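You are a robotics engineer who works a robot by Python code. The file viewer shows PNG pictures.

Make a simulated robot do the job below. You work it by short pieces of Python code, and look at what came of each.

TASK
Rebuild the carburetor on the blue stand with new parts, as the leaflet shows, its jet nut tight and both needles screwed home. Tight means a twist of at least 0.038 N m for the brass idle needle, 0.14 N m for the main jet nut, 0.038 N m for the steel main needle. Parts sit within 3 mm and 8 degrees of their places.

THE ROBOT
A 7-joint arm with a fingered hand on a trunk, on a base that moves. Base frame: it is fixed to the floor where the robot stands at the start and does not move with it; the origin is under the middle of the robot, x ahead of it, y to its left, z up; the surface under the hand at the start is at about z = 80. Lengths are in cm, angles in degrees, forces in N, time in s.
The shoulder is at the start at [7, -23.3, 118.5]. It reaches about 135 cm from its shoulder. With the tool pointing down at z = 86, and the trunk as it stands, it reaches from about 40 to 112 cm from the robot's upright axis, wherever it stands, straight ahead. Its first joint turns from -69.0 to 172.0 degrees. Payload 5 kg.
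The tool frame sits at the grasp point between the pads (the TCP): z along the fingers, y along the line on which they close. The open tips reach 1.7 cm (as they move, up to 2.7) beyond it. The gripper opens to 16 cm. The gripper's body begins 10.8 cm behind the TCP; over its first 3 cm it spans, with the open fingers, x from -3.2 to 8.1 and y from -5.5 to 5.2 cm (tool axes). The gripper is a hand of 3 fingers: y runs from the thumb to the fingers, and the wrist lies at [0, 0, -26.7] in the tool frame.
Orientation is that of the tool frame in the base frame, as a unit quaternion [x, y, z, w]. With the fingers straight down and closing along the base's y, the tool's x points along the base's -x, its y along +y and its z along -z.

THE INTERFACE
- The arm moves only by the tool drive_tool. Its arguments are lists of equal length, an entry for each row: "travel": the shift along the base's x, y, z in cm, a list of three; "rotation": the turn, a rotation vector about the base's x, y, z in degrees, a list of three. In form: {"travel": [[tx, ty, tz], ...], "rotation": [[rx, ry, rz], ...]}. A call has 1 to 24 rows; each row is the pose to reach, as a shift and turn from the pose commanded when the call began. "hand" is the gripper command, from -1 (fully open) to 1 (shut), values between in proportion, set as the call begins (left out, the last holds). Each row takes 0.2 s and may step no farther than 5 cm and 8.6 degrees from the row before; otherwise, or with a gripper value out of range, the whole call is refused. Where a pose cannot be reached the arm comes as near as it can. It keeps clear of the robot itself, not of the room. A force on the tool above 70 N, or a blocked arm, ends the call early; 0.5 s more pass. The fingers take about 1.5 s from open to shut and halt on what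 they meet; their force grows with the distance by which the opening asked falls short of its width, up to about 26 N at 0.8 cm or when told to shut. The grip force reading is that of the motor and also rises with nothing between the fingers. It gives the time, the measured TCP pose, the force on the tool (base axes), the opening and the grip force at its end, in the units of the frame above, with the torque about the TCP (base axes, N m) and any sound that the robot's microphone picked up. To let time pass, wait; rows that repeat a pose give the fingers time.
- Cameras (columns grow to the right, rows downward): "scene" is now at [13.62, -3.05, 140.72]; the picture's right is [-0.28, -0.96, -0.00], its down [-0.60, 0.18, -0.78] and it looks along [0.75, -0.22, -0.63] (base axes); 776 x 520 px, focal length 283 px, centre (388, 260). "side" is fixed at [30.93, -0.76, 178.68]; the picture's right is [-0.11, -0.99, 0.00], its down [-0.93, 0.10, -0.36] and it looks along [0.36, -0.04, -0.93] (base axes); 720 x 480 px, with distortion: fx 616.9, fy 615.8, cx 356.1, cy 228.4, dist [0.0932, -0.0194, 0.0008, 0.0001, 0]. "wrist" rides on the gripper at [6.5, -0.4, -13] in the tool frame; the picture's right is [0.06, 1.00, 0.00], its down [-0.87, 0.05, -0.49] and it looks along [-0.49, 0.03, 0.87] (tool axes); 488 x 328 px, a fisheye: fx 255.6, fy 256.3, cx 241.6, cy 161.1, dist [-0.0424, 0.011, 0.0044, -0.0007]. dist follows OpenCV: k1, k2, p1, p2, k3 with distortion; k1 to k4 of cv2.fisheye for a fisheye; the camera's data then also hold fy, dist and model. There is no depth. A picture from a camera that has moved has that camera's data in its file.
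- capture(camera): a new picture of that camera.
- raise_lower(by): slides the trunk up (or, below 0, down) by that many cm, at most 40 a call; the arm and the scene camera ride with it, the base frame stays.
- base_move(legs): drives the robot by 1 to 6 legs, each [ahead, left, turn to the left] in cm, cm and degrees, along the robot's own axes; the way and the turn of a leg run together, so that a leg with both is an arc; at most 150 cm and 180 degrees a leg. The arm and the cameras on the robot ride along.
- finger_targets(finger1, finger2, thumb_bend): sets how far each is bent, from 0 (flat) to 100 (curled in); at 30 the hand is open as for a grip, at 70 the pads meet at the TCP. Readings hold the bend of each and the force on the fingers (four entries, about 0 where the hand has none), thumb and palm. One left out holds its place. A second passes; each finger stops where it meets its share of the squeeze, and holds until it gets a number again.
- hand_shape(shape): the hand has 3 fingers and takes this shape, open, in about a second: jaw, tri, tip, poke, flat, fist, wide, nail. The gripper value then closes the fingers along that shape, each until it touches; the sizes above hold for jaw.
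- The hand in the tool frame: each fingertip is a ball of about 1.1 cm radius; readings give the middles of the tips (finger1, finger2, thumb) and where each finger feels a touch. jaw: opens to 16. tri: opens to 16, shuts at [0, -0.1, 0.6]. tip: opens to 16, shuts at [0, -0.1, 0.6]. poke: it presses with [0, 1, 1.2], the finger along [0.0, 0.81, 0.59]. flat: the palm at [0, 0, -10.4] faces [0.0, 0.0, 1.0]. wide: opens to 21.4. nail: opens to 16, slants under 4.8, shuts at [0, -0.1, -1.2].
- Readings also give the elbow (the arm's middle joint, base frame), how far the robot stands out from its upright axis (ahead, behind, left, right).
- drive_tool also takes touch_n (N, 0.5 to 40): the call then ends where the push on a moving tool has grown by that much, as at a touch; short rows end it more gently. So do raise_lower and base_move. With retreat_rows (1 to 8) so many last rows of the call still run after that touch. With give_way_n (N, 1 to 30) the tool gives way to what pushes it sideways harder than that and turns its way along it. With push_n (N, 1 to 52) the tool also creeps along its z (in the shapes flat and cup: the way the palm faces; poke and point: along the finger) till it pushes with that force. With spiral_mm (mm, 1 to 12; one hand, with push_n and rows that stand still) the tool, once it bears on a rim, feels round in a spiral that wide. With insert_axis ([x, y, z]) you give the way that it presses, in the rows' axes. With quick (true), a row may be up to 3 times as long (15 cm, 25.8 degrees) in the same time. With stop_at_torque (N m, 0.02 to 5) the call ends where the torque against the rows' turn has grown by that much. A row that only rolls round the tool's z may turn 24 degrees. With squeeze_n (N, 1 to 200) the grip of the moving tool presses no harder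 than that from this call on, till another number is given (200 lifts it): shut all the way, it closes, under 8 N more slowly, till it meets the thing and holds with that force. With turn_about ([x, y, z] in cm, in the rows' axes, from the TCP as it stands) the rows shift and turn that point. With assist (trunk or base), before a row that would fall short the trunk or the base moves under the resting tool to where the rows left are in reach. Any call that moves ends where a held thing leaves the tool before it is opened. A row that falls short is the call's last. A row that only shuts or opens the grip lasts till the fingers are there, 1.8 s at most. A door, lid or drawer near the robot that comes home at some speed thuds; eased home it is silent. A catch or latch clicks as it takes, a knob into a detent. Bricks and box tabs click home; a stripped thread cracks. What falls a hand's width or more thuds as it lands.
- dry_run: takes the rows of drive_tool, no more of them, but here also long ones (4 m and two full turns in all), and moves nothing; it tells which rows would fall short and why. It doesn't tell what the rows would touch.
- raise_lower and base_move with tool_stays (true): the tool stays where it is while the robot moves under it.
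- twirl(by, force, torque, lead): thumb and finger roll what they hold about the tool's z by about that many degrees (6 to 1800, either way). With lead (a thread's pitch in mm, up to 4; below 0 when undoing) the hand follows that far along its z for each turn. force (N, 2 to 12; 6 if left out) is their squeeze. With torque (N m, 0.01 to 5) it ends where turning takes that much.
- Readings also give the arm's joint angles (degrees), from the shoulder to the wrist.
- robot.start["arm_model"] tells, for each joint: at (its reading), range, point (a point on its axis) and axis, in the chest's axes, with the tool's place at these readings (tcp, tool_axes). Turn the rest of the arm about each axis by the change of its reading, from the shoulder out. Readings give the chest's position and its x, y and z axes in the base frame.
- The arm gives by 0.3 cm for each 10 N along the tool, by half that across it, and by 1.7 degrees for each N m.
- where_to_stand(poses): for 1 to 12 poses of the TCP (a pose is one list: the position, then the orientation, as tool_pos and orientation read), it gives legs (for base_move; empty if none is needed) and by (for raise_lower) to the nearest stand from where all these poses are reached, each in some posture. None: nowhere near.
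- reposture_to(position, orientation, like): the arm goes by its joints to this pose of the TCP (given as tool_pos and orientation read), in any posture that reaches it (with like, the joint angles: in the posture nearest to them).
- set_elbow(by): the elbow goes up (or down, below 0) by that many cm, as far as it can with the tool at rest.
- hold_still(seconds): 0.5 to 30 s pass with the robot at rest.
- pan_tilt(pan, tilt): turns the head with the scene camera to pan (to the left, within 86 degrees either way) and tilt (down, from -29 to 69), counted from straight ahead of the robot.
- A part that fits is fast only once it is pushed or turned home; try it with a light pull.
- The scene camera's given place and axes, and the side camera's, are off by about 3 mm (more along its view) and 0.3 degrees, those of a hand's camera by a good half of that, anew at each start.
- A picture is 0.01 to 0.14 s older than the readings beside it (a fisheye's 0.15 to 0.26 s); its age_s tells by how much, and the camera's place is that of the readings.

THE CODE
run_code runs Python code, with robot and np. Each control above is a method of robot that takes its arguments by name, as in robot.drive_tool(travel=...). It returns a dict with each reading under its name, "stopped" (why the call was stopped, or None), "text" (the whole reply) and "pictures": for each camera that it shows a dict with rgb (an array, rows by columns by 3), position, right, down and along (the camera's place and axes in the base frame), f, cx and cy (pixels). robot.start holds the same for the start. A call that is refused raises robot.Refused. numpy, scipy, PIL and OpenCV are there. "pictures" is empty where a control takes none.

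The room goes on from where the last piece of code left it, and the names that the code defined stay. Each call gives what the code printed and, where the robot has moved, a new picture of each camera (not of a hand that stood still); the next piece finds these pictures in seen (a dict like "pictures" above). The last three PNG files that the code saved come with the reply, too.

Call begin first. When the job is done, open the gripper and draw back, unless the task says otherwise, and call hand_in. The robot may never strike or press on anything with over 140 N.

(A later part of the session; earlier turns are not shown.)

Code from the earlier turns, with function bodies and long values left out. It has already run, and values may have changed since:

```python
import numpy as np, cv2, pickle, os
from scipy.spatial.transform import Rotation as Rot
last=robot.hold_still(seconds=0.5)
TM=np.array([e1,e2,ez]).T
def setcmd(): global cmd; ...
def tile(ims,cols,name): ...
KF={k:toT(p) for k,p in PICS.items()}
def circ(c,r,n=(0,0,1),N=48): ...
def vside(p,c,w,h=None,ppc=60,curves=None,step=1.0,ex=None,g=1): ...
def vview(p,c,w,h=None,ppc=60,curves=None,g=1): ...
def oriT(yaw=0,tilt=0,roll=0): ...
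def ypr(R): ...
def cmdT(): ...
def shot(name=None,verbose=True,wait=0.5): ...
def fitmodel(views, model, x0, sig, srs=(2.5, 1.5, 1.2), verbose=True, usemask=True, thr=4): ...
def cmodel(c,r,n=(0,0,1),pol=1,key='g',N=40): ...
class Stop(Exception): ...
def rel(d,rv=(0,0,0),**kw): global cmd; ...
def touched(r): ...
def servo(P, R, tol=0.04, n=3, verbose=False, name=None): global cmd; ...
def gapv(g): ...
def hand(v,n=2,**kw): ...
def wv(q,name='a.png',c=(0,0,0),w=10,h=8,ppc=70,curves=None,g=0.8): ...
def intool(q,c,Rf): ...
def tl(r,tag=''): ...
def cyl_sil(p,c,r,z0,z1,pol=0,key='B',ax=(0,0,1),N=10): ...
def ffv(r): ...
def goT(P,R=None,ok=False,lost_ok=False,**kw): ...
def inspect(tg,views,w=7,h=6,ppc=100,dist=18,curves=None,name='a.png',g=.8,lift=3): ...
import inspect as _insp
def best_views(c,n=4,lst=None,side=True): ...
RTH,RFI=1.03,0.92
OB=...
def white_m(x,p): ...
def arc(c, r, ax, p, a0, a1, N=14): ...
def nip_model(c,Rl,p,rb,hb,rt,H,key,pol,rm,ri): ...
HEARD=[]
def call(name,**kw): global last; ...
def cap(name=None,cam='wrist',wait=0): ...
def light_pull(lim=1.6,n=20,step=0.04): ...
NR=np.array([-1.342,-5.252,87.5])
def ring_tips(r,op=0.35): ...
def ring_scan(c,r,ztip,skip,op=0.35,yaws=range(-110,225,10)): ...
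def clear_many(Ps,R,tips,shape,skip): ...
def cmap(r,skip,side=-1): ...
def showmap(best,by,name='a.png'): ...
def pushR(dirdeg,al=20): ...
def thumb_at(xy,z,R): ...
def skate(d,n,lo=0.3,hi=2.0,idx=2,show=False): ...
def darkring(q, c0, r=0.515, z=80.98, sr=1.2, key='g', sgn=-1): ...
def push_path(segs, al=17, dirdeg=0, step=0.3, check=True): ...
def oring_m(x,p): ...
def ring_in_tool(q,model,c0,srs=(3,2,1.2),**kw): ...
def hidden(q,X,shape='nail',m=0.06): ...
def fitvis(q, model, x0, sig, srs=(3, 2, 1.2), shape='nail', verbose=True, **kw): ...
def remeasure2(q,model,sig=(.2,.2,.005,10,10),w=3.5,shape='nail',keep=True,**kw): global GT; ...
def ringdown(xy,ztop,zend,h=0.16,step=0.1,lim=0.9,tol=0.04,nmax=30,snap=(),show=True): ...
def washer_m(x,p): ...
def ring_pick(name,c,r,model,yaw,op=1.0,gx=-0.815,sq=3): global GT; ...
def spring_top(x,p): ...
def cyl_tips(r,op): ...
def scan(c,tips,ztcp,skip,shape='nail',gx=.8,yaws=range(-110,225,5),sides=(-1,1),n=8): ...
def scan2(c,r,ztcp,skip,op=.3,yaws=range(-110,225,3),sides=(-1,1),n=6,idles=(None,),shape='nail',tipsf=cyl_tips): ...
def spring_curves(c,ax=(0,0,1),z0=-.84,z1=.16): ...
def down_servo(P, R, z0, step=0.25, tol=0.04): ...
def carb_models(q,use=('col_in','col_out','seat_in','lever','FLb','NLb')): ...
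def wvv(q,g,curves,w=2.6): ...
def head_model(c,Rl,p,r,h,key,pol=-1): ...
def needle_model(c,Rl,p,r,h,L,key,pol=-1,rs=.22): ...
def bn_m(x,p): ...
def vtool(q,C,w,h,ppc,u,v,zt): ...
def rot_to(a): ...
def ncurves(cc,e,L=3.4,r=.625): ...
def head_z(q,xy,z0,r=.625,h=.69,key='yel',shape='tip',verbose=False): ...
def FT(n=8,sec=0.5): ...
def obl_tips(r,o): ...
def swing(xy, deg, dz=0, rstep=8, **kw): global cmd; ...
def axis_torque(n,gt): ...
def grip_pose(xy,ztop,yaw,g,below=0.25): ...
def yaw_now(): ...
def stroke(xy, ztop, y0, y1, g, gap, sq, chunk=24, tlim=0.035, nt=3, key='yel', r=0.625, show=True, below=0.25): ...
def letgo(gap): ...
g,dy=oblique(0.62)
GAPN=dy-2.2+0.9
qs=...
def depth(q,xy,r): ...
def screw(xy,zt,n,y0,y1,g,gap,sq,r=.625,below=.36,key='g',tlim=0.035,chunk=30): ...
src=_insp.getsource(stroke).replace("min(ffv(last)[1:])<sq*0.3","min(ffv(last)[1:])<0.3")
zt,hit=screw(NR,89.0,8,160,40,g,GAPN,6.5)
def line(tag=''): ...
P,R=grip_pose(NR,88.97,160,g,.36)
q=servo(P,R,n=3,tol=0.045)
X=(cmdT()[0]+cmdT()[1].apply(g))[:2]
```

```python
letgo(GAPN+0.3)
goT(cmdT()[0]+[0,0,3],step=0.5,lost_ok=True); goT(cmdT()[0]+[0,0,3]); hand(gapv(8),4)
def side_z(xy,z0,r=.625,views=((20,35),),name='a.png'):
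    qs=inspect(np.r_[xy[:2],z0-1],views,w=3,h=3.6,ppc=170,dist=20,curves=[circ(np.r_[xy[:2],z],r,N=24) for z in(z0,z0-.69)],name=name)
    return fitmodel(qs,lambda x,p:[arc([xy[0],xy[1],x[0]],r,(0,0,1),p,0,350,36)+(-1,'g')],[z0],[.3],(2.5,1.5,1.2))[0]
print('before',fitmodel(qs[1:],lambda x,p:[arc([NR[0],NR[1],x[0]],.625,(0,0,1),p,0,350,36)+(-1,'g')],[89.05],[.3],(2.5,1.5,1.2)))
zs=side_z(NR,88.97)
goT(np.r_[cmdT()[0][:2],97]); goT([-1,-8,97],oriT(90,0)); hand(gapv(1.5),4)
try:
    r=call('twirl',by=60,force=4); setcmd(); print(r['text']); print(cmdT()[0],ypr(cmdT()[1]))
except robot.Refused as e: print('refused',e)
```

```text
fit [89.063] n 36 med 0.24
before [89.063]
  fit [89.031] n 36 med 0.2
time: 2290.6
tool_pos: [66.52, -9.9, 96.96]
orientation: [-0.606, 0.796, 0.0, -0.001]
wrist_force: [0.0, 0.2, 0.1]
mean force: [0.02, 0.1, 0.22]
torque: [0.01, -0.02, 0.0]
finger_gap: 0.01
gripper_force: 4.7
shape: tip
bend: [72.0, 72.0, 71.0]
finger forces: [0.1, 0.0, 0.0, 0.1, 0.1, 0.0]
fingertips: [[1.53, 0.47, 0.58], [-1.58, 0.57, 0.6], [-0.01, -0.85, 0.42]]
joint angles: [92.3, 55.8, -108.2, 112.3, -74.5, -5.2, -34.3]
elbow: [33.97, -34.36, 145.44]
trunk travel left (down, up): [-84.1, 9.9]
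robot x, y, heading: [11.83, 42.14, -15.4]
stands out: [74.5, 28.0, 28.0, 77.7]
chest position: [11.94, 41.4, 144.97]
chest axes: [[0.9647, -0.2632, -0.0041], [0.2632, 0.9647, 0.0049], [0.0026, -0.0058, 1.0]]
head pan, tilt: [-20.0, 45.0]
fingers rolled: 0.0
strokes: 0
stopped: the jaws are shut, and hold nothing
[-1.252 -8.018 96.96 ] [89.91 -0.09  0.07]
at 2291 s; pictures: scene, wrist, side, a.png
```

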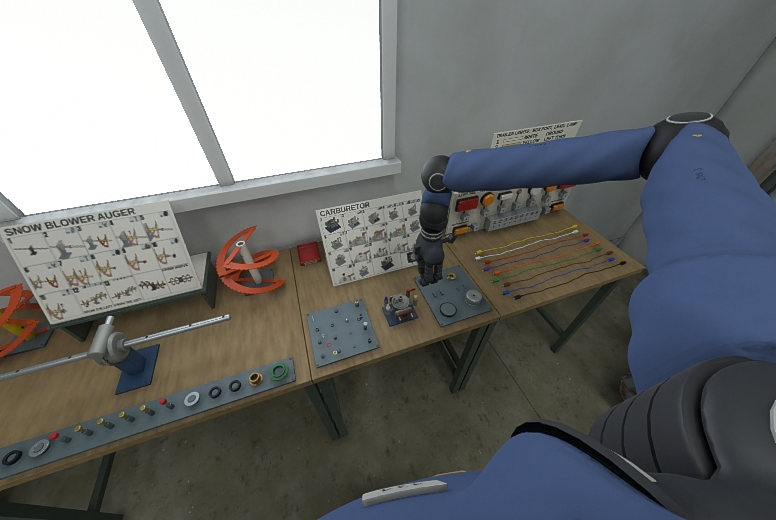

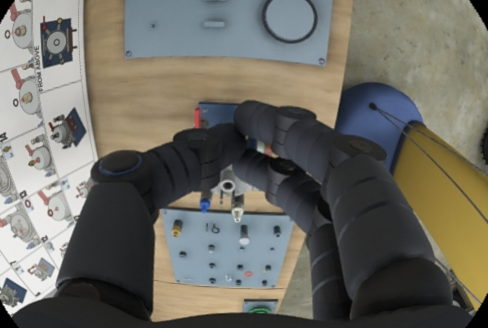

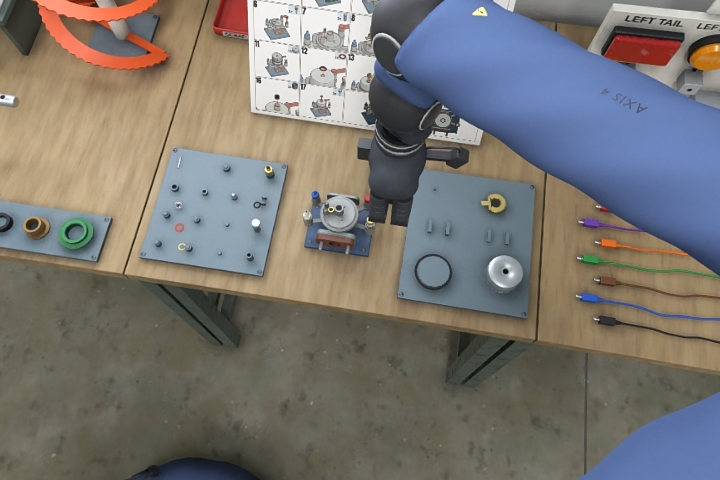

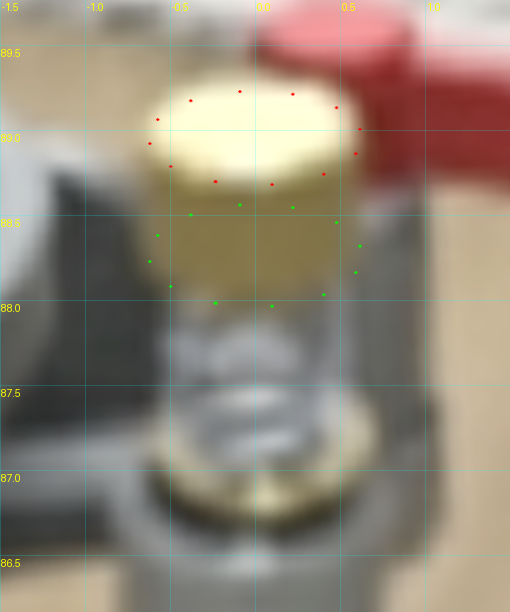

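```python
hand(gapv(GAPN),5,squeeze_n=5)
P,R=grip_pose(NR,89.03,170,g,0.12); goT(P+[0,0,2],R); q=servo(P+[0,0,1.2],R,n=2,tol=0.05); q,h=down_servo(P,R,1); q=servo(P,R,n=3,tol=0.04); print(h,q['true'][0]-P); line('open')
for i in range(3): hand(1,2,squeeze_n=5); line('close')
X=(cmdT()[0]+cmdT()[1].apply(g))[:2]
for i in range(18):
    swing(X,-8); line(str(round(yaw_now())))
    if i%3==2: q=shot(verbose=False,wait=0); print('     true z',q['true'][0][2].round(2),'axis in tool',intool(q,NR,Rot.identity())[0][:2].round(2))
```

```text
False [-0.018  0.014  0.021]
open 2308.2 d 4.13 gf 0.2 [0.  0.  0.1] F [0.2 0.9 0.3] tz 0.02 [-1.52  1.81  0.58] [-0.01 -2.03  0.49] None None
close 2309.6 d 3.04 gf 3.0 [0.1 2.  3.3] F [0.3 1.7 0.1] tz 0.0 [-1.48  1.27  0.69] [-0.05 -1.41  0.48] [-1.17, 0.57, 0.76] [-0.36, -0.5, 0.45]
close 2310.0 d 3.04 gf 3.0 [0.1 2.  3.5] F [0.5 1.4 0.1] tz 0.0 [-1.48  1.27  0.69] [-0.05 -1.41  0.48] [-1.09, 0.54, 0.65] [-0.42, -0.51, 0.47]
close 2310.9 d 3.04 gf 3.4 [0.  2.1 3.9] F [0.1 1.6 0.3] tz -0.02 [-1.48  1.27  0.69] [-0.05 -1.41  0.48] [-1.06, 0.57, 0.69] [-0.34, -0.5, 0.44]
162 2311.5 d 3.07 gf 4.1 [0.  2.7 3.6] F [-0.   1.6  0.1] tz 0.02 [-1.55  1.27  0.59] [-0.05 -1.41  0.48] [-1.1, 0.46, 0.56] [-0.4, -0.46, 0.58]
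154 2312.2 d 3.04 gf 5.4 [0.1 3.1 5.2] F [ 3.3  1.7 -0.3] tz -0.04 [-1.5   1.26  0.78] [-0.05 -1.41  0.48] [-1.11, 0.49, 0.65] [-0.44, -0.47, 0.51]
146 2312.8 d 3.04 gf 5.5 [0.1 3.5 4.7] F [1.3 0.3 0. ] tz 0.02 [-1.42  1.3   0.57] [-0.05 -1.41  0.48] [-1.06, 0.52, 0.6] [-0.41, -0.5, 0.54]
     true z 89.42 axis in tool [-0.77 -0.21]
138 2313.4 d 3.04 gf 4.6 [0.  3.3 5.6] F [2.2 1.  0.5] tz -0.01 [-1.42  1.3   0.57] [-0.05 -1.41  0.48] [-1.09, 0.52, 0.55] [-0.48, -0.51, 0.45]
130 2313.9 d 3.14 gf 5.3 [0.  2.7 6. ] F [1.9 1.7 0.6] tz -0.01 [-1.55  1.23  0.59] [ 0.01 -1.5   0.47] [-1.17, 0.42, 0.61] [-0.4, -0.64, 0.57]
122 2314.4 d 3.14 gf 5.0 [0.  2.7 6.1] F [2.7 0.8 0.1] tz 0.0 [-1.55  1.23  0.59] [ 0.01 -1.5   0.47] [-1.05, 0.44, 0.65] [-0.38, -0.61, 0.62]
     true z 89.45 axis in tool [-0.76 -0.05]
114 2315.0 d 3.14 gf 5.1 [0.  3.3 5.5] F [1.9 0.5 0.3] tz 0.01 [-1.55  1.23  0.59] [ 0.01 -1.5   0.47] [-1.22, 0.42, 0.56] [-0.38, -0.57, 0.5]
106 2315.5 d 3.23 gf 4.5 [0.  3.2 4.9] F [ 1.5  0.3 -0.6] tz -0.02 [-1.43  1.39  0.63] [ 0.01 -1.5   0.47] [-1.22, 0.47, 0.6] [-0.29, -0.61, 0.53]
98 2316.1 d 3.23 gf 5.1 [0.1 3.3 4.9] F [ 1.6  1.3 -0.1] tz 0.0 [-1.43  1.39  0.63] [ 0.01 -1.5   0.47] [-1.17, 0.49, 0.64] [-0.39, -0.52, 0.51]
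     true z 89.44 axis in tool [-0.82 -0.1 ]
90 2316.6 d 3.23 gf 5.1 [0.  3.5 4.5] F [0.4 1.2 1. ] tz -0.02 [-1.43  1.39  0.63] [ 0.01 -1.5   0.47] [-1.16, 0.54, 0.57] [-0.37, -0.5, 0.52]
82 2317.2 d 3.23 gf 4.9 [0.  3.4 4.4] F [ 1.2  0.8 -0.2] tz 0.01 [-1.43  1.39  0.63] [ 0.01 -1.5   0.47] [-1.23, 0.53, 0.57] [-0.45, -0.55, 0.48]
74 2317.7 d 3.06 gf 4.7 [0.1 2.8 5.2] F [ 3.5 -0.4  0.7] tz -0.01 [-1.52  1.15  0.59] [ 0.01 -1.5   0.47] [-1.07, 0.43, 0.62] [-0.38, -0.57, 0.47]
     true z 89.43 axis in tool [-0.86 -0.1 ]
66 2318.2 d 3.06 gf 5.1 [0.  3.3 4.5] F [ 1.7 -0.6 -0.4] tz -0.02 [-1.52  1.15  0.59] [ 0.01 -1.5   0.47] [-1.18, 0.46, 0.58] [-0.41, -0.59, 0.48]
58 2319.0 d 3.0 gf 5.3 [0.  3.4 5.8] F [ 0.1 -2.2  2.4] tz -0.02 [-1.52  1.15  0.59] [ 0.04 -1.41  0.46] [-1.14, 0.55, 0.6] [-0.44, -0.57, 0.43]
50 2319.5 d 3.1 gf 4.1 [0.  3.7 4.1] F [2.1 0.8 0.4] tz 0.0 [-1.4   1.34  0.59] [ 0.04 -1.41  0.46] [-1.27, 0.53, 0.66] [-0.35, -0.54, 0.51]
     true z 89.41 axis in tool [-1.04  0.11]
42 2320.0 d 3.1 gf 5.0 [0.1 3.6 4.1] F [ 1.7  0.2 -1.1] tz -0.02 [-1.4   1.34  0.59] [ 0.04 -1.41  0.46] [-1.2, 0.49, 0.53] [-0.35, -0.51, 0.46]
34 2320.5 d 3.1 gf 5.4 [0.  3.6 3.9] F [ 1.4 -0.7  0.4] tz 0.01 [-1.4   1.34  0.59] [ 0.04 -1.41  0.46] [-1.27, 0.56, 0.64] [-0.4, -0.52, 0.5]
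26 2321.1 d 3.1 gf 5.5 [0.1 3.1 5. ] F [ 1.8 -1.5 -0.5] tz -0.02 [-1.4   1.34  0.59] [ 0.04 -1.41  0.46] [-0.99, 0.45, 0.55] [-0.37, -0.52, 0.48]
     true z 89.47 axis in tool [-0.8  -0.07]
at 2321 s; pictures: scene, wrist, side
```

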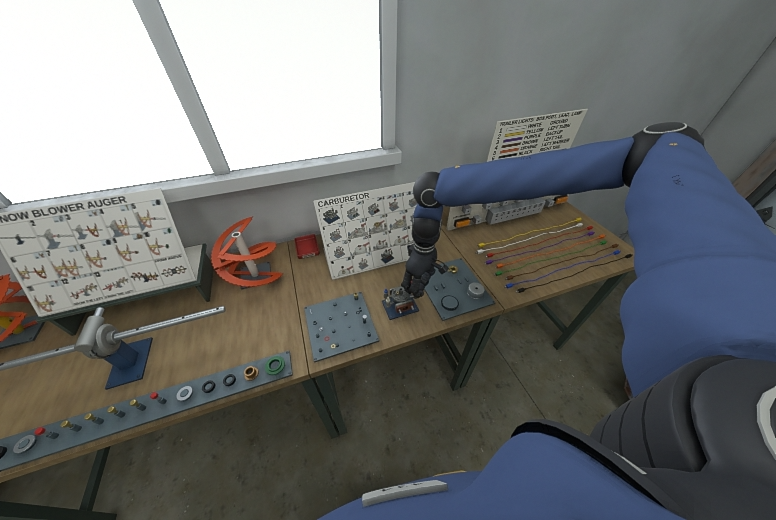

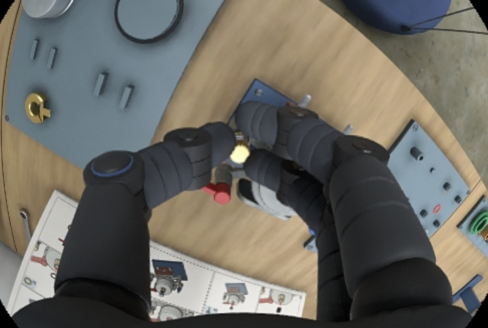

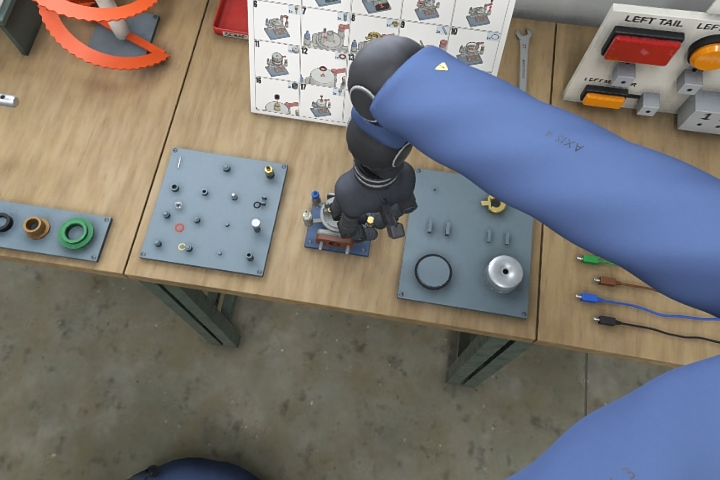

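```python
def pinch_d(): t=np.array(last['fingertips']); return np.linalg.norm((t[1]-t[2])[:2])
def stroke2(xy,ztop,y0,y1,g,gap,sq,r=.625,below=.12,chunk=24,tlim=0.03,nt=2,pitch=0.06,show=False):
    P,R=grip_pose(xy,ztop,yaw_now(),g,below); goT(P,R,lost_ok=True)
    d=y0-yaw_now()
    while abs(d)>0.5:
        s=np.clip(d,-96,96); rr=swing(xy,s); d-=s
        if touched(rr): tl(rr); raise Stop('touch on the back swing')
    P,R=grip_pose(xy,ztop,y0,g,below); q=servo(P,R,n=3,tol=0.045)
    rr=hand(1,8,squeeze_n=sq); F,t=axis_torque(2,g); y=y0; out=[]; ds=[]; why='end'
    while y>y1+0.5:
        corr=np.where(np.abs(F)>1.0,F*0.02,0)*[1,1,0.5]
        if np.abs(corr).max()>0: rel(corr)
        X=(cmdT()[0]+cmdT()[1].apply(g))[:2]
        s=min(chunk,y-y1); rr=swing(X,-s,dz=-pitch*s/360); y-=s; F,t=axis_torque(nt,g); out.append(t); ds.append(pinch_d())
        if show: print('  yaw',round(y),'F',F.round(1),'tq',round(t,3),ffv(last),round(ds[-1],2))
        if ds[-1]<2*r+RFI+RTH-0.42: why='soft'; break
        if t>tlim:
            F,t=axis_torque(8,g); out[-1]=t
            if t>tlim*0.8: why='torque'; break
        if np.linalg.norm(F)>7: why='force'; break
    print(why,'turned',round(y0-y),'tq',np.round(out,3),'mean',np.mean(out).round(3),ffv(last),'d',np.round(min(ds),2),'t',last['time'])
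    return why,y0-y
letgo(GAPN); zt=89.02; tot=0
for k in range(4):
    why,a=stroke2(NR,zt,192,0,g,GAPN,5); tot+=a; zt-=0.05*a/360
    if why in('torque','force'): break
    letgo(GAPN)
print(tot,zt)
if why not in('torque','force'):
    goT(cmdT()[0]+[0,0,3],step=0.5,lost_ok=True); goT(cmdT()[0]+[0,0,3]); hand(gapv(8),4); zs=side_z(NR,88.95)
```

```text
end turned 192 tq [ 0.019 -0.004  0.004 -0.001  0.014  0.024  0.007 -0.019] mean 0.006 [0.  2.2 5.9] d 3.03 t 2352.2
end turned 192 tq [ 0.001 -0.001  0.027  0.009  0.01  -0.025 -0.009  0.021] mean 0.004 [0.  2.2 6. ] d 3.06 t 2386.1
end turned 192 tq [ 0.021  0.013  0.016  0.009  0.024  0.023  0.017 -0.002] mean 0.015 [0.  4.5 5.1] d 2.95 t 2422.3
torque turned 192 tq [ 0.01  -0.006  0.01   0.013  0.017  0.013  0.008  0.027] mean 0.012 [0.1 3.9 6.6] d 3.05 t 2458.6
768 88.91333333333331
at 2459 s; pictures: scene, wrist, side
```

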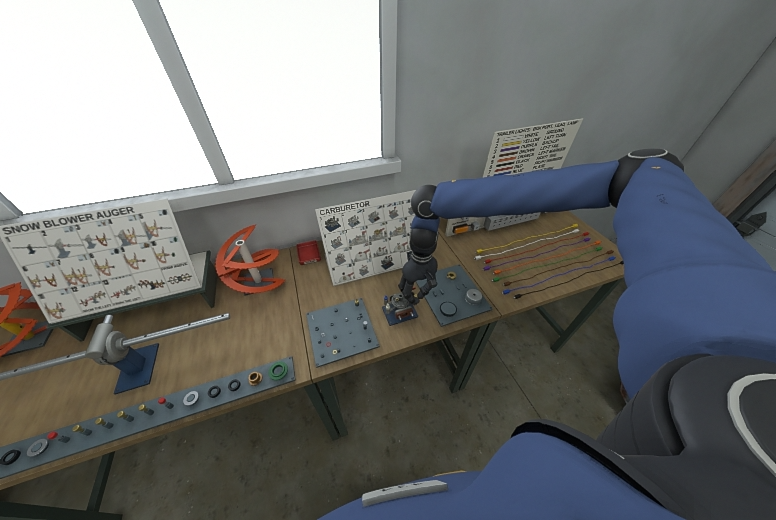

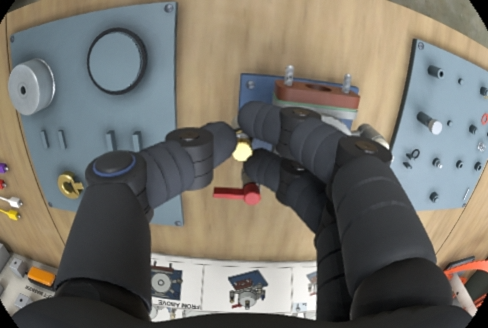

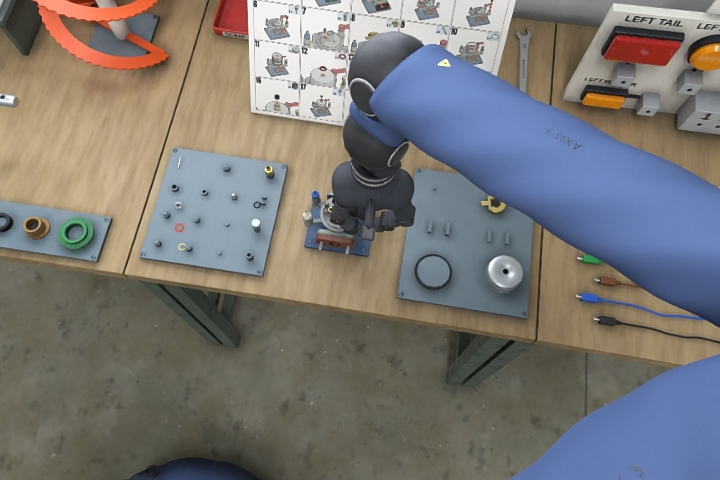

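```python
print(axis_torque(24,g))
letgo(GAPN); print('open',axis_torque(24,g))
goT(cmdT()[0]+[0,0,3],step=0.5,lost_ok=True); goT(cmdT()[0]+[0,0,3]); hand(gapv(8),4); zs=side_z(NR,88.92)
```

```text
(array([ 1.85 , -3.54 ,  0.721]), np.float64(0.0312619561321189))
open (array([-0.039,  0.075, -0.016]), np.float64(-0.0005776838306886446))
  fit [88.962] n 36 med 0.3
at 2493 s; pictures: scene, wrist, side, a.png
```

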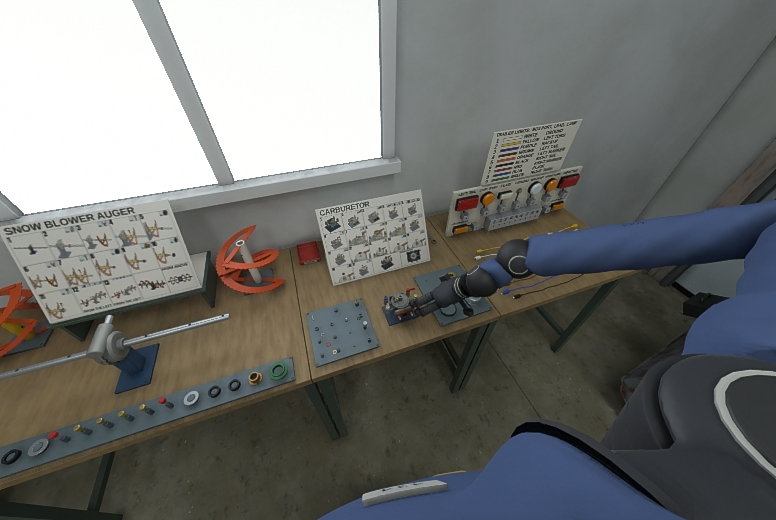

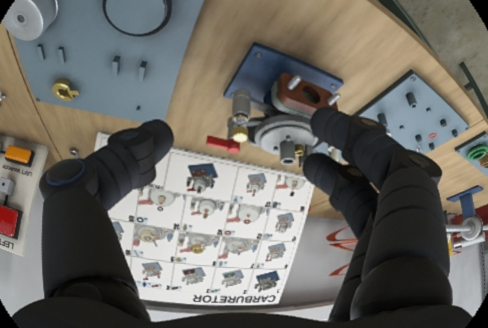

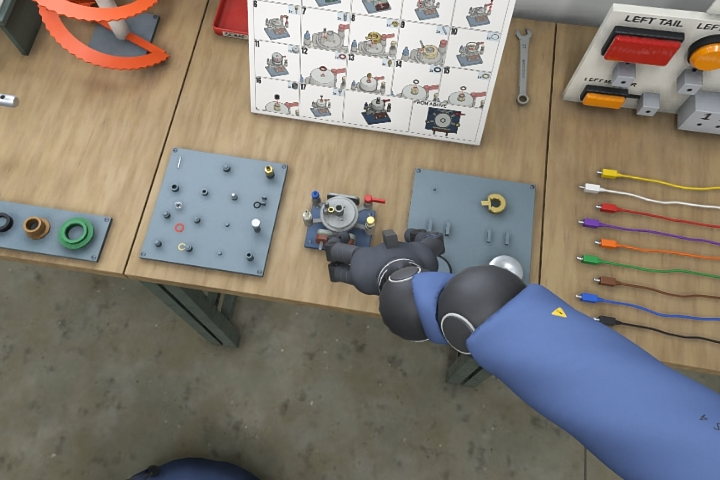

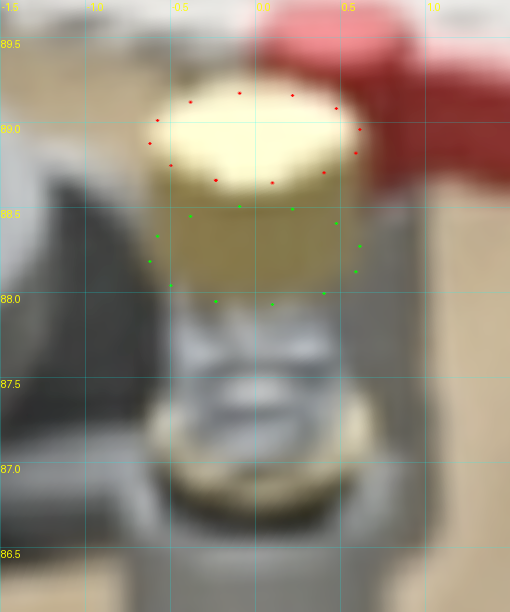

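```python
def true_axis_torque(n,xy):
    Fs,Ts=FT(n); F=Fs.mean(0); q=shot(verbose=False,wait=0); rr=(np.r_[xy[:2],0]-np.r_[q['true'][0][:2],0])/100
    return F,Ts[:,2].mean()-np.cross(rr,F)[2],q
def tighten(xy,g,goal,maxdeg,step=4,n=8,r=.625):
    a=0; F,t,q=true_axis_torque(n,xy); hist=[]
    while a<maxdeg:
        corr=np.where(np.abs(F)>1.5,F*0.012,0)*[1,1,0.5]
        if np.abs(corr).max()>0: rel(corr)
        X=(cmdT()[0]+cmdT()[1].apply(g))[:2]; swing(X,-step); a+=step
        F,t,q=true_axis_torque(n,xy)
        if t>goal-0.012: F2,t2,q=true_axis_torque(2*n,xy); t=(t+2*t2)/3
        hist.append(t); print(a,'tq',round(t,3),'F',F.round(1),ffv(last),'d',round(pinch_d(),2),'z',q['true'][0][2].round(2))
        if t>goal: return 'tight',hist
        if pinch_d()<2*r+RFI+RTH-0.5: return 'soft',hist
    return 'end',hist
goT(np.r_[cmdT()[0][:2],95]); hand(gapv(GAPN),4,squeeze_n=5)
P,R=grip_pose(NR,88.95,150,g,0.13); goT(np.r_[P[:2],95],R); goT(P+[0,0,2],R); q=servo(P+[0,0,1.2],R,n=2,tol=0.05); q,h=down_servo(P,R,1); q=servo(P,R,n=3,tol=0.04); print(h,q['true'][0]-P)
hand(1,8,squeeze_n=9); line('grip')
why,hist=tighten(NR,g,0.055,72); print(why)
```

```text
False [0.024 0.    0.014]
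grip 2515.8 d 3.16 gf 8.9 [0.  5.9 6.7] F [-0.3  0.4  0. ] tz 0.03 [-1.56  1.32  0.73] [ 0.03 -1.41  0.49] [-1.16, 0.65, 0.76] [-0.52, -0.56, 0.44]
4 tq 0.024 F [ 2.1  0.5 -0. ] [0.  5.7 7.9] d 3.16 z 89.44
8 tq 0.007 F [-0.1  0.8  0. ] [0.1 6.5 6.7] d 3.05 z 89.45
12 tq 0.034 F [2.4 0.6 1.2] [0.1 5.7 8.2] d 3.05 z 89.4
16 tq 0.036 F [-0.7  1.  -0.1] [0.  7.  6.5] d 3.05 z 89.44
20 tq 0.029 F [ 1.7 -1.4 -0.1] [0.  6.1 7.5] d 3.05 z 89.43
24 tq 0.036 F [-1.3 -0.3  0.1] [0.1 7.2 5.7] d 3.07 z 89.43
28 tq 0.021 F [ 0.7 -2.4  1.4] [0.1 6.8 7.1] d 3.07 z 89.48
32 tq 0.004 F [-1.8 -1.1  1. ] [0.1 8.  5.7] d 3.09 z 89.44
36 tq 0.026 F [ 0.3 -2.8  0.1] [0.1 6.4 6.5] d 3.02 z 89.45
40 tq 0.012 F [-0.  -1.9  1.1] [0.1 6.4 6.9] d 2.99 z 89.41
44 tq 0.015 F [-1.2 -0.5  1.9] [0.1 7.5 6.4] d 2.99 z 89.37
48 tq 0.012 F [-1.8  1.3 -0. ] [0.1 7.4 5.1] d 3.09 z 89.43
52 tq 0.039 F [-2.3 -1.3  0. ] [0.1 7.5 5.5] d 3.05 z 89.47
56 tq 0.025 F [ 0.2 -2.3 -0. ] [0.1 6.8 7.7] d 3.1 z 89.46
60 tq 0.034 F [-1.8 -0.5 -0. ] [0.1 7.9 6.1] d 3.1 z 89.5
64 tq 0.009 F [-0.1 -2.3 -0. ] [0.1 6.6 7.9] d 2.99 z 89.49
68 tq 0.009 F [-1.1  0.1  0.6] [0.  6.7 5.8] d 3.05 z 89.46
72 tq 0.017 F [-1.8  1.5  0.5] [0.  8.1 5.6] d 3.11 z 89.43
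end
at 2616 s; pictures: scene, wrist, side
```

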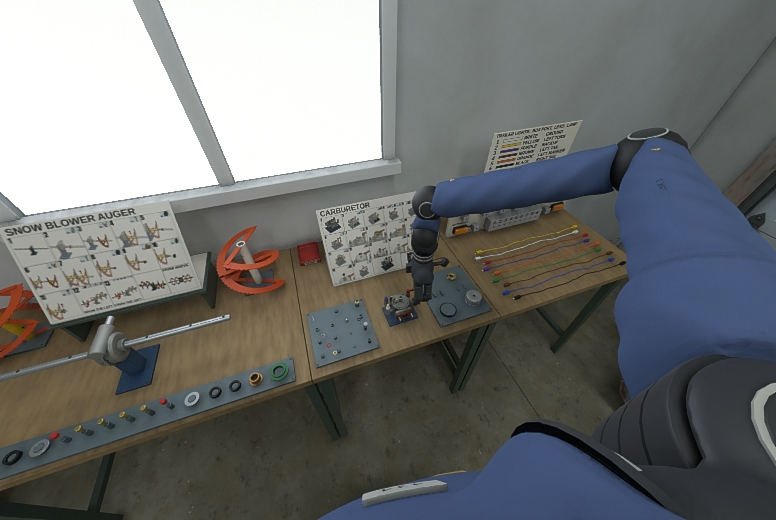

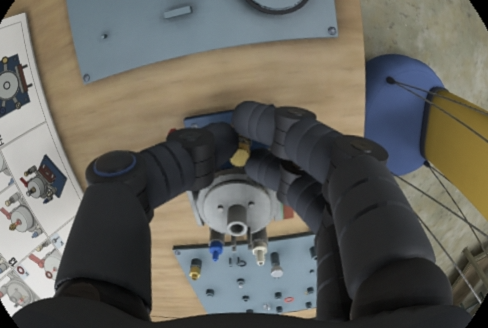

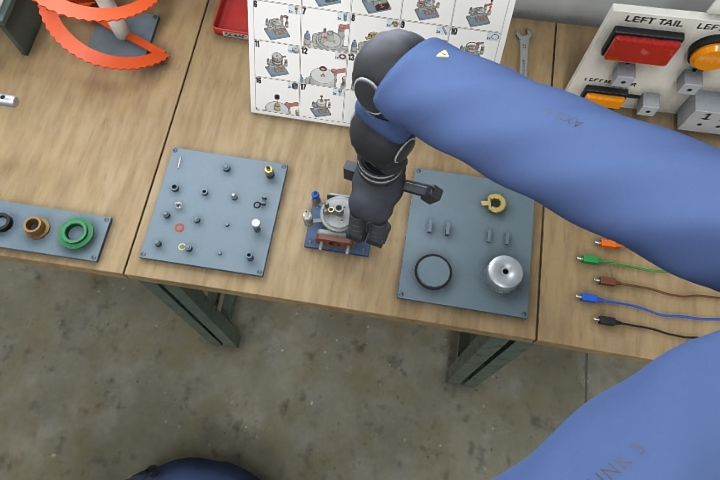

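```python
hand(1,4,squeeze_n=15); line('grip')
why,hist=tighten(NR,g,0.055,60,step=5); print(why)
```

```text
grip 2616.8 d 2.96 gf 14.6 [ 0.1 11.7 10.7] F [-1.   1.1  0.7] tz 0.04 [-1.56  1.32  0.73] [ 0.04 -1.17  0.39] [-1.23, 0.64, 0.69] [-0.41, -0.33, 0.38]
5 tq 0.035 F [-0.5 -1.9  0.1] [ 0.   9.9 11.9] d 2.96 z 89.44
10 tq 0.042 F [-2.5 -1.  -0. ] [ 0.  11.3 11.3] d 2.96 z 89.43
15 tq 0.034 F [-2.9 -0.8 -0. ] [ 0.1 11.6 10.9] d 2.96 z 89.42
20 tq 0.024 F [-2.8 -1.1  0.2] [ 0.  11.4 11.1] d 2.87 z 89.4
25 tq 0.051 F [-4.6 -0.4 -0.1] [ 0.  12.3 10.1] d 2.94 z 89.4
30 tq 0.063 F [-3.8  0.3  0. ] [ 0.  11.7  9.8] d 2.81 z 89.42
tight
at 2667 s; pictures: scene, wrist, side
```

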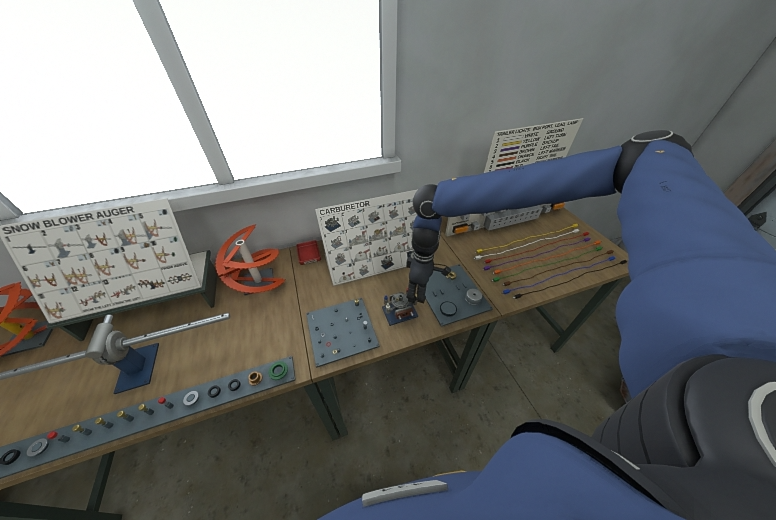

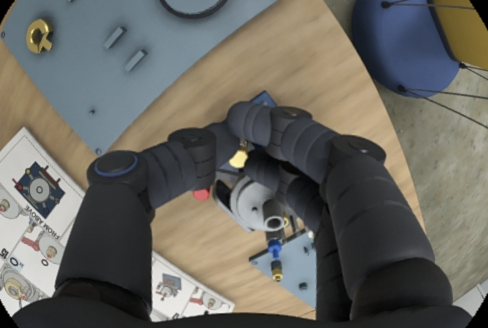

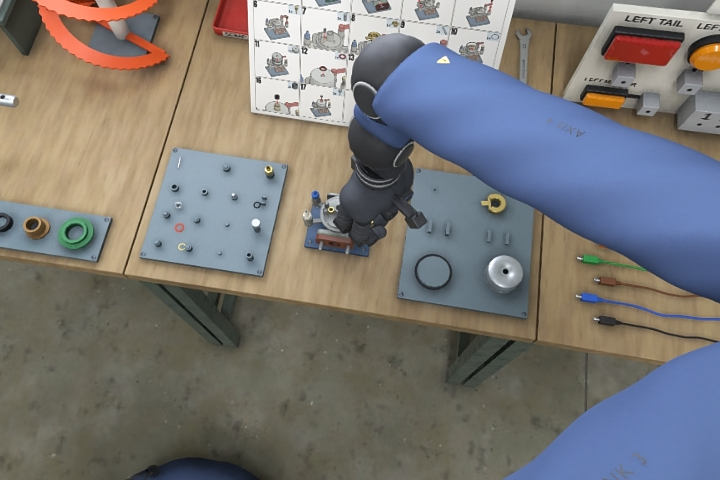

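```python
print(true_axis_torque(16,NR)[:2])
hand(1,3,squeeze_n=5); letgo(GAPN+0.3); tl(last)
goT(cmdT()[0]+[0,0,3],step=0.5,lost_ok=True); goT(cmdT()[0]+[0,0,3]); hand(gapv(8),4); zs=side_z(NR,88.92,name='b.png')
OB['NRhead']=(NR[0],NR[1],.64,89.0); print(HEARD)
goT(np.r_[cmdT()[0][:2],96]); goT([0,8,96],oriT(0,0))
FN=np.array([2.313,18.94,81.7])
VF=inspect(FN,[(60,28),(-15,25),(-15,-20)],w=2.2,h=2.6,ppc=180,dist=19.5)
```

```text
(array([-3.784,  0.208,  0.059]), np.float64(0.06311678359854632))
 t 2678.2 z 89.52 gap 1.59 gf 0.0 ff [0.0, 0.0, 0.1] touch None 
  fit [88.962] n 36 med 0.26
[(1282.6, 'snap')]
at 2705 s; pictures: scene, wrist, side, b.png, a.png
```

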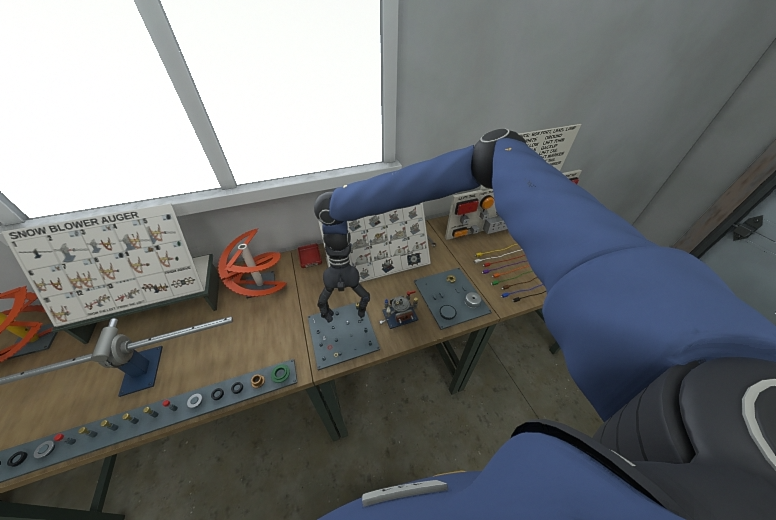

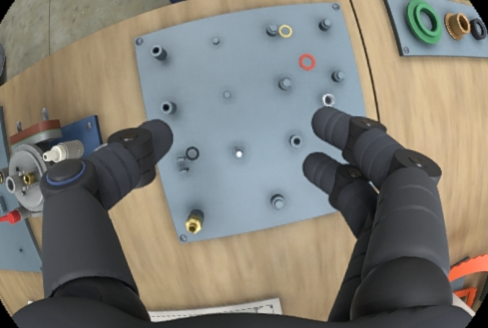

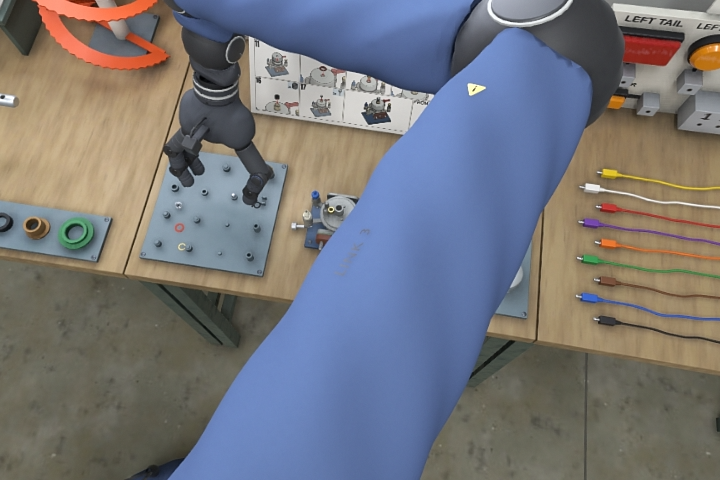

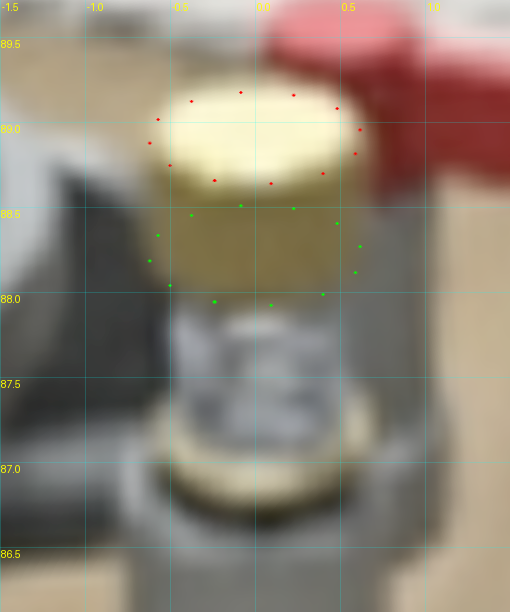

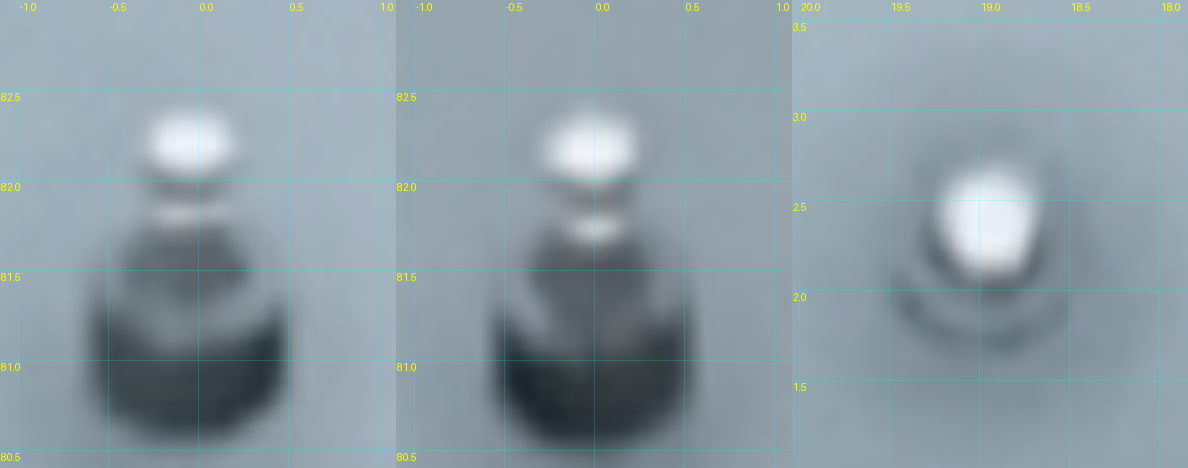

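```python
goT([3,19,96],oriT(0,0)); r=call('hand_shape',shape='nail'); setcmd(); hand(gapv(1.0),8,squeeze_n=3)
goT([5.5,26,88],oriT(0,0))
ims=[]; NQ={}
for sq in(3,5,7,10,14):
    r=hand(1,8,squeeze_n=sq); call('hold_still',seconds=1.0); q=shot(verbose=False,wait=0); NQ[sq]=q
    print(sq,last['gripper_force'],last['finger_gap'],ffv(last),last['fingertips'],last.get('touch'))
    ims.append(wv(q,None,c=(-.5,0,-.15),w=3.6,h=3.6,ppc=110,g=.6,curves=[np.array([q['true'][0]+q['true'][1].apply([-.79,y,-.17]) for y in np.linspace(-.5,.5,11)])]))
r=hand(gapv(1.0),5,squeeze_n=3); q=shot(verbose=False); print(last['fingertips']); ims.append(wv(q,None,c=(-.5,0,-.15),w=3.6,h=3.6,ppc=110,g=.6))
tile(ims,3,'a.png')
b=best_views((-0.3,2.1,89)); print(b)
tile([vside(KF[k],(-0.33,2.1,88.7),3.4,3,170,step=.5,g=.8) for k in('D1','D5','D0','C8')],2,'b.png')
```

```text
3 3.3 0.0 [0. 0. 0.] [[1.47, 0.68, -1.28], [-1.48, 0.58, -1.22], [-0.01, -0.97, -1.35]] None
5 5.3 0.0 [0.1 0.  0. ] [[1.46, 0.6, -1.3], [-1.48, 0.58, -1.22], [0.03, -0.8, -1.43]] None
7 6.9 0.0 [0. 0. 0.] [[1.46, 0.6, -1.3], [-1.48, 0.58, -1.22], [0.01, -0.73, -1.43]] None
10 9.6 0.0 [0.1 0.1 0. ] [[1.53, 0.49, -1.34], [-1.56, 0.47, -1.19], [0.01, -0.73, -1.43]] None
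14 14.6 0.0 [0.  0.  0.1] [[1.54, 0.53, -1.33], [-1.56, 0.47, -1.19], [0.01, -0.73, -1.43]] None
[[1.58, 1.42, -1.12], [-1.49, 1.58, -1.06], [-0.01, -1.66, -1.28]]
[('D1', np.float64(22.7), 1, -173), ('D5', np.float64(20.5), 14, -135), ('D2', np.float64(16.8), 16, -176), ('D0', np.float64(20.3), 17, -172), ('C2', np.float64(18.1), 28, -170), ('C8', np.float64(20.1), 28, -88), ('C7', np.float64(19.1), 39, -126), ('C3', np.float64(16.8), 45, 144), ('D4', np.float64(16.0), 51, 124), ('C9', np.float64(18.7), 52, -86), ('C10', np.float64(18.6), 53, -49), ('C11', np.float64(17.9), 56, -10), ('C1', np.float64(17.5), 58, -163), ('C4', np.float64(16.6), 64, 91), ('D3', np.float64(16.4), 70, -169), ('C6', np.float64(16.9), 74, 157), ('C0', np.float64(20.0), 82, -83), ('C12', np.float64(17.4), 82, -46), ('C13', np.float64(17.4), 83, -70)]
at 2730 s; pictures: scene, wrist, side, a.png, b.png
```

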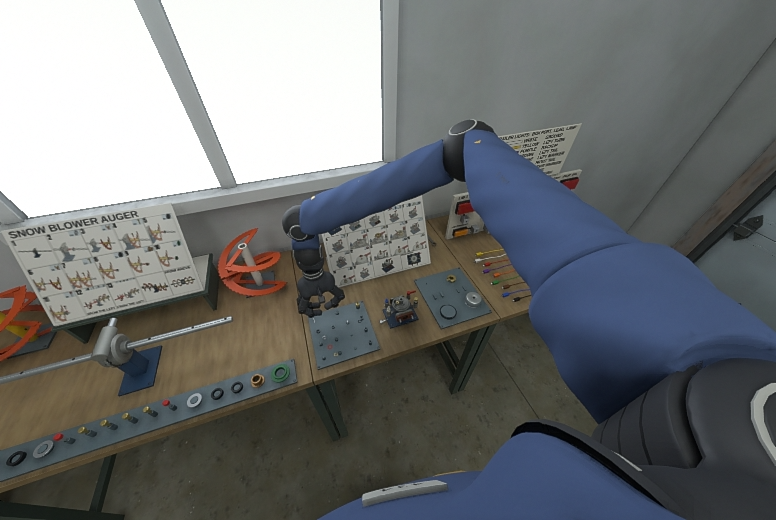

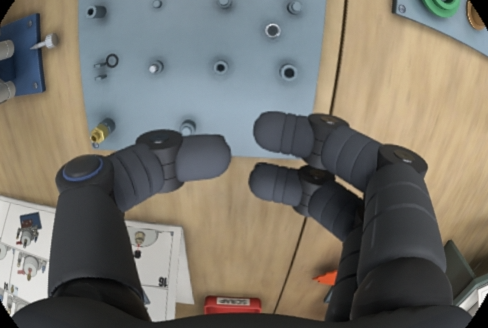

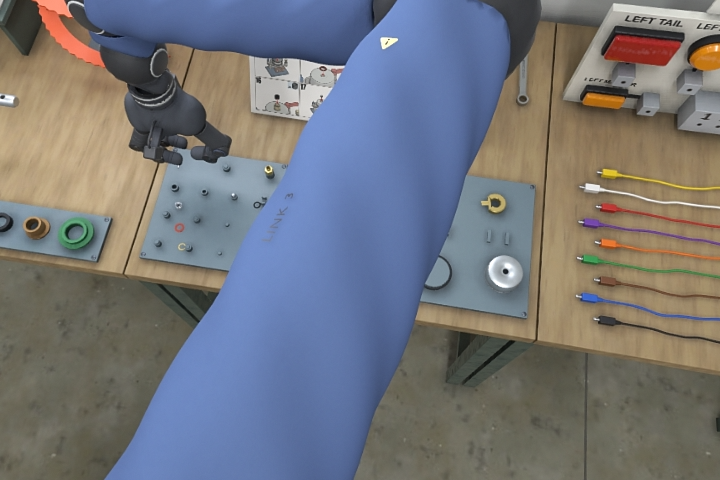

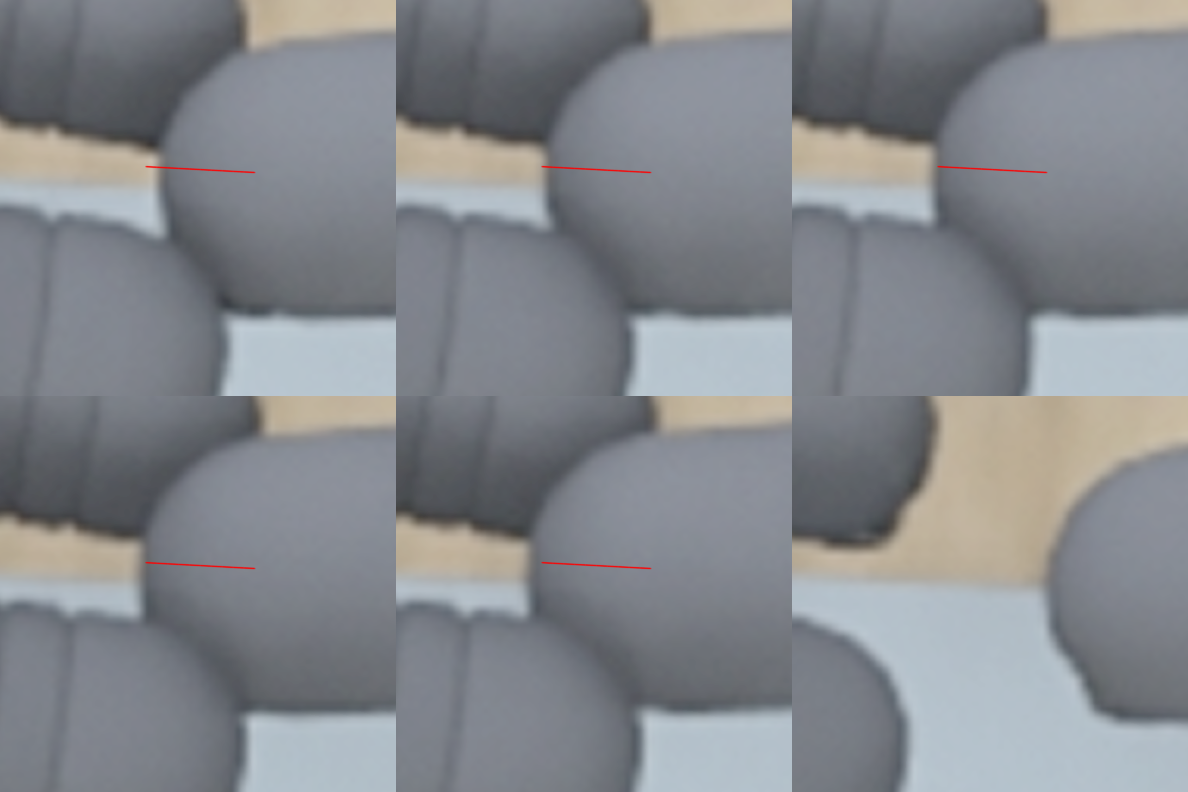

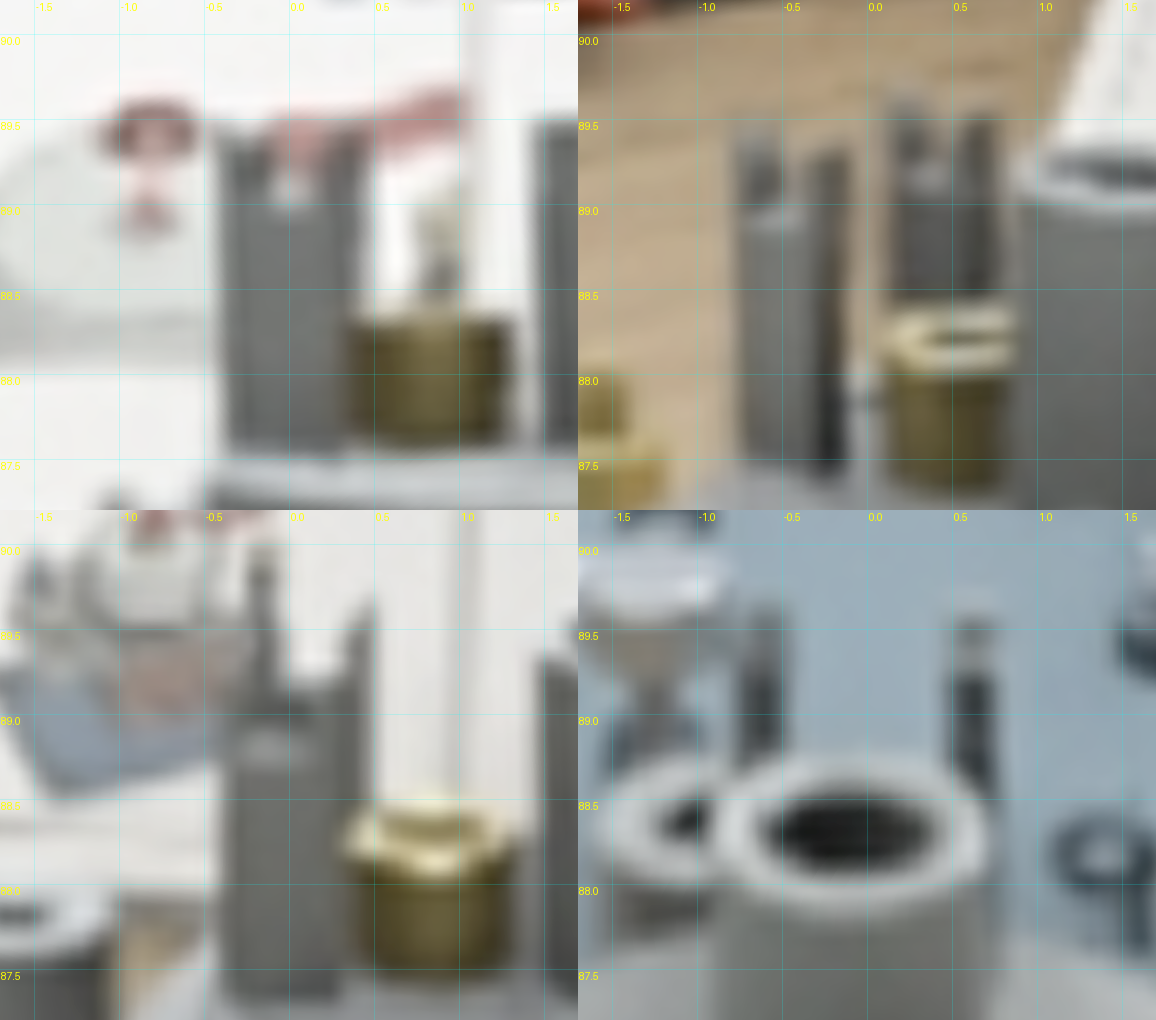

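```python
xf=fitmodel(VF,lambda x,p:[cmodel(x[:3],x[3],pol=-1,N=20)],[2.3,18.95,82.2,.25],[.2,.2,.2,.1])
xh=fitmodel(VF,lambda x,p:cyl_sil(p,[x[0],x[1],81.1],x[2],-.2,.2,1,'g'),[2.31,18.95,.53],[.2,.2,.1])
FN=xf[:3].copy(); OB['post1']=(-.98,2.1,.42,89.52); OB['post2']=(.3,2.1,.42,89.52)
tp=[[1.5,1.3,-1.2],[-1.5,1.3,-1.2],[0,-1.4,-1.3]]
for o in scan(FN,tp,81.8,('fneedle',),sides=(-1,),n=10): print(o)
```

```text
fit [ 2.291 18.962 82.193  0.232] n 60 med 0.12
  fit [ 2.259 18.966  0.556] n 60 med 0.1
(1.29, 'p3', 'f2', 1.4, 'p2', -1, -70)
(1.26, 'oA', 'f1', 1.4, 'p2', -1, 75)
(1.25, 'p2', 'f1', 1.43, 'oA', -1, 70)
(1.23, 'p2', 'f1', 1.42, 'cradle2', -1, 45)
(1.23, 'cradle2', 'f2', 1.54, 'holdB', -1, 220)
(1.2, 'cradle2', 'th', 1.38, 'p2', -1, 40)
(1.15, 'p3', 'f1', 1.36, 'p2', -1, -75)
(1.14, 'p2', 'f1', 1.45, 'jet', -1, 65)
(1.13, 'p3', 'f2', 1.34, 'holdB', -1, -65)
(1.13, 'p2', 'f1', 1.4, 'jet', -1, 50)
at 2730 s; pictures: none, as the robot has not moved
```

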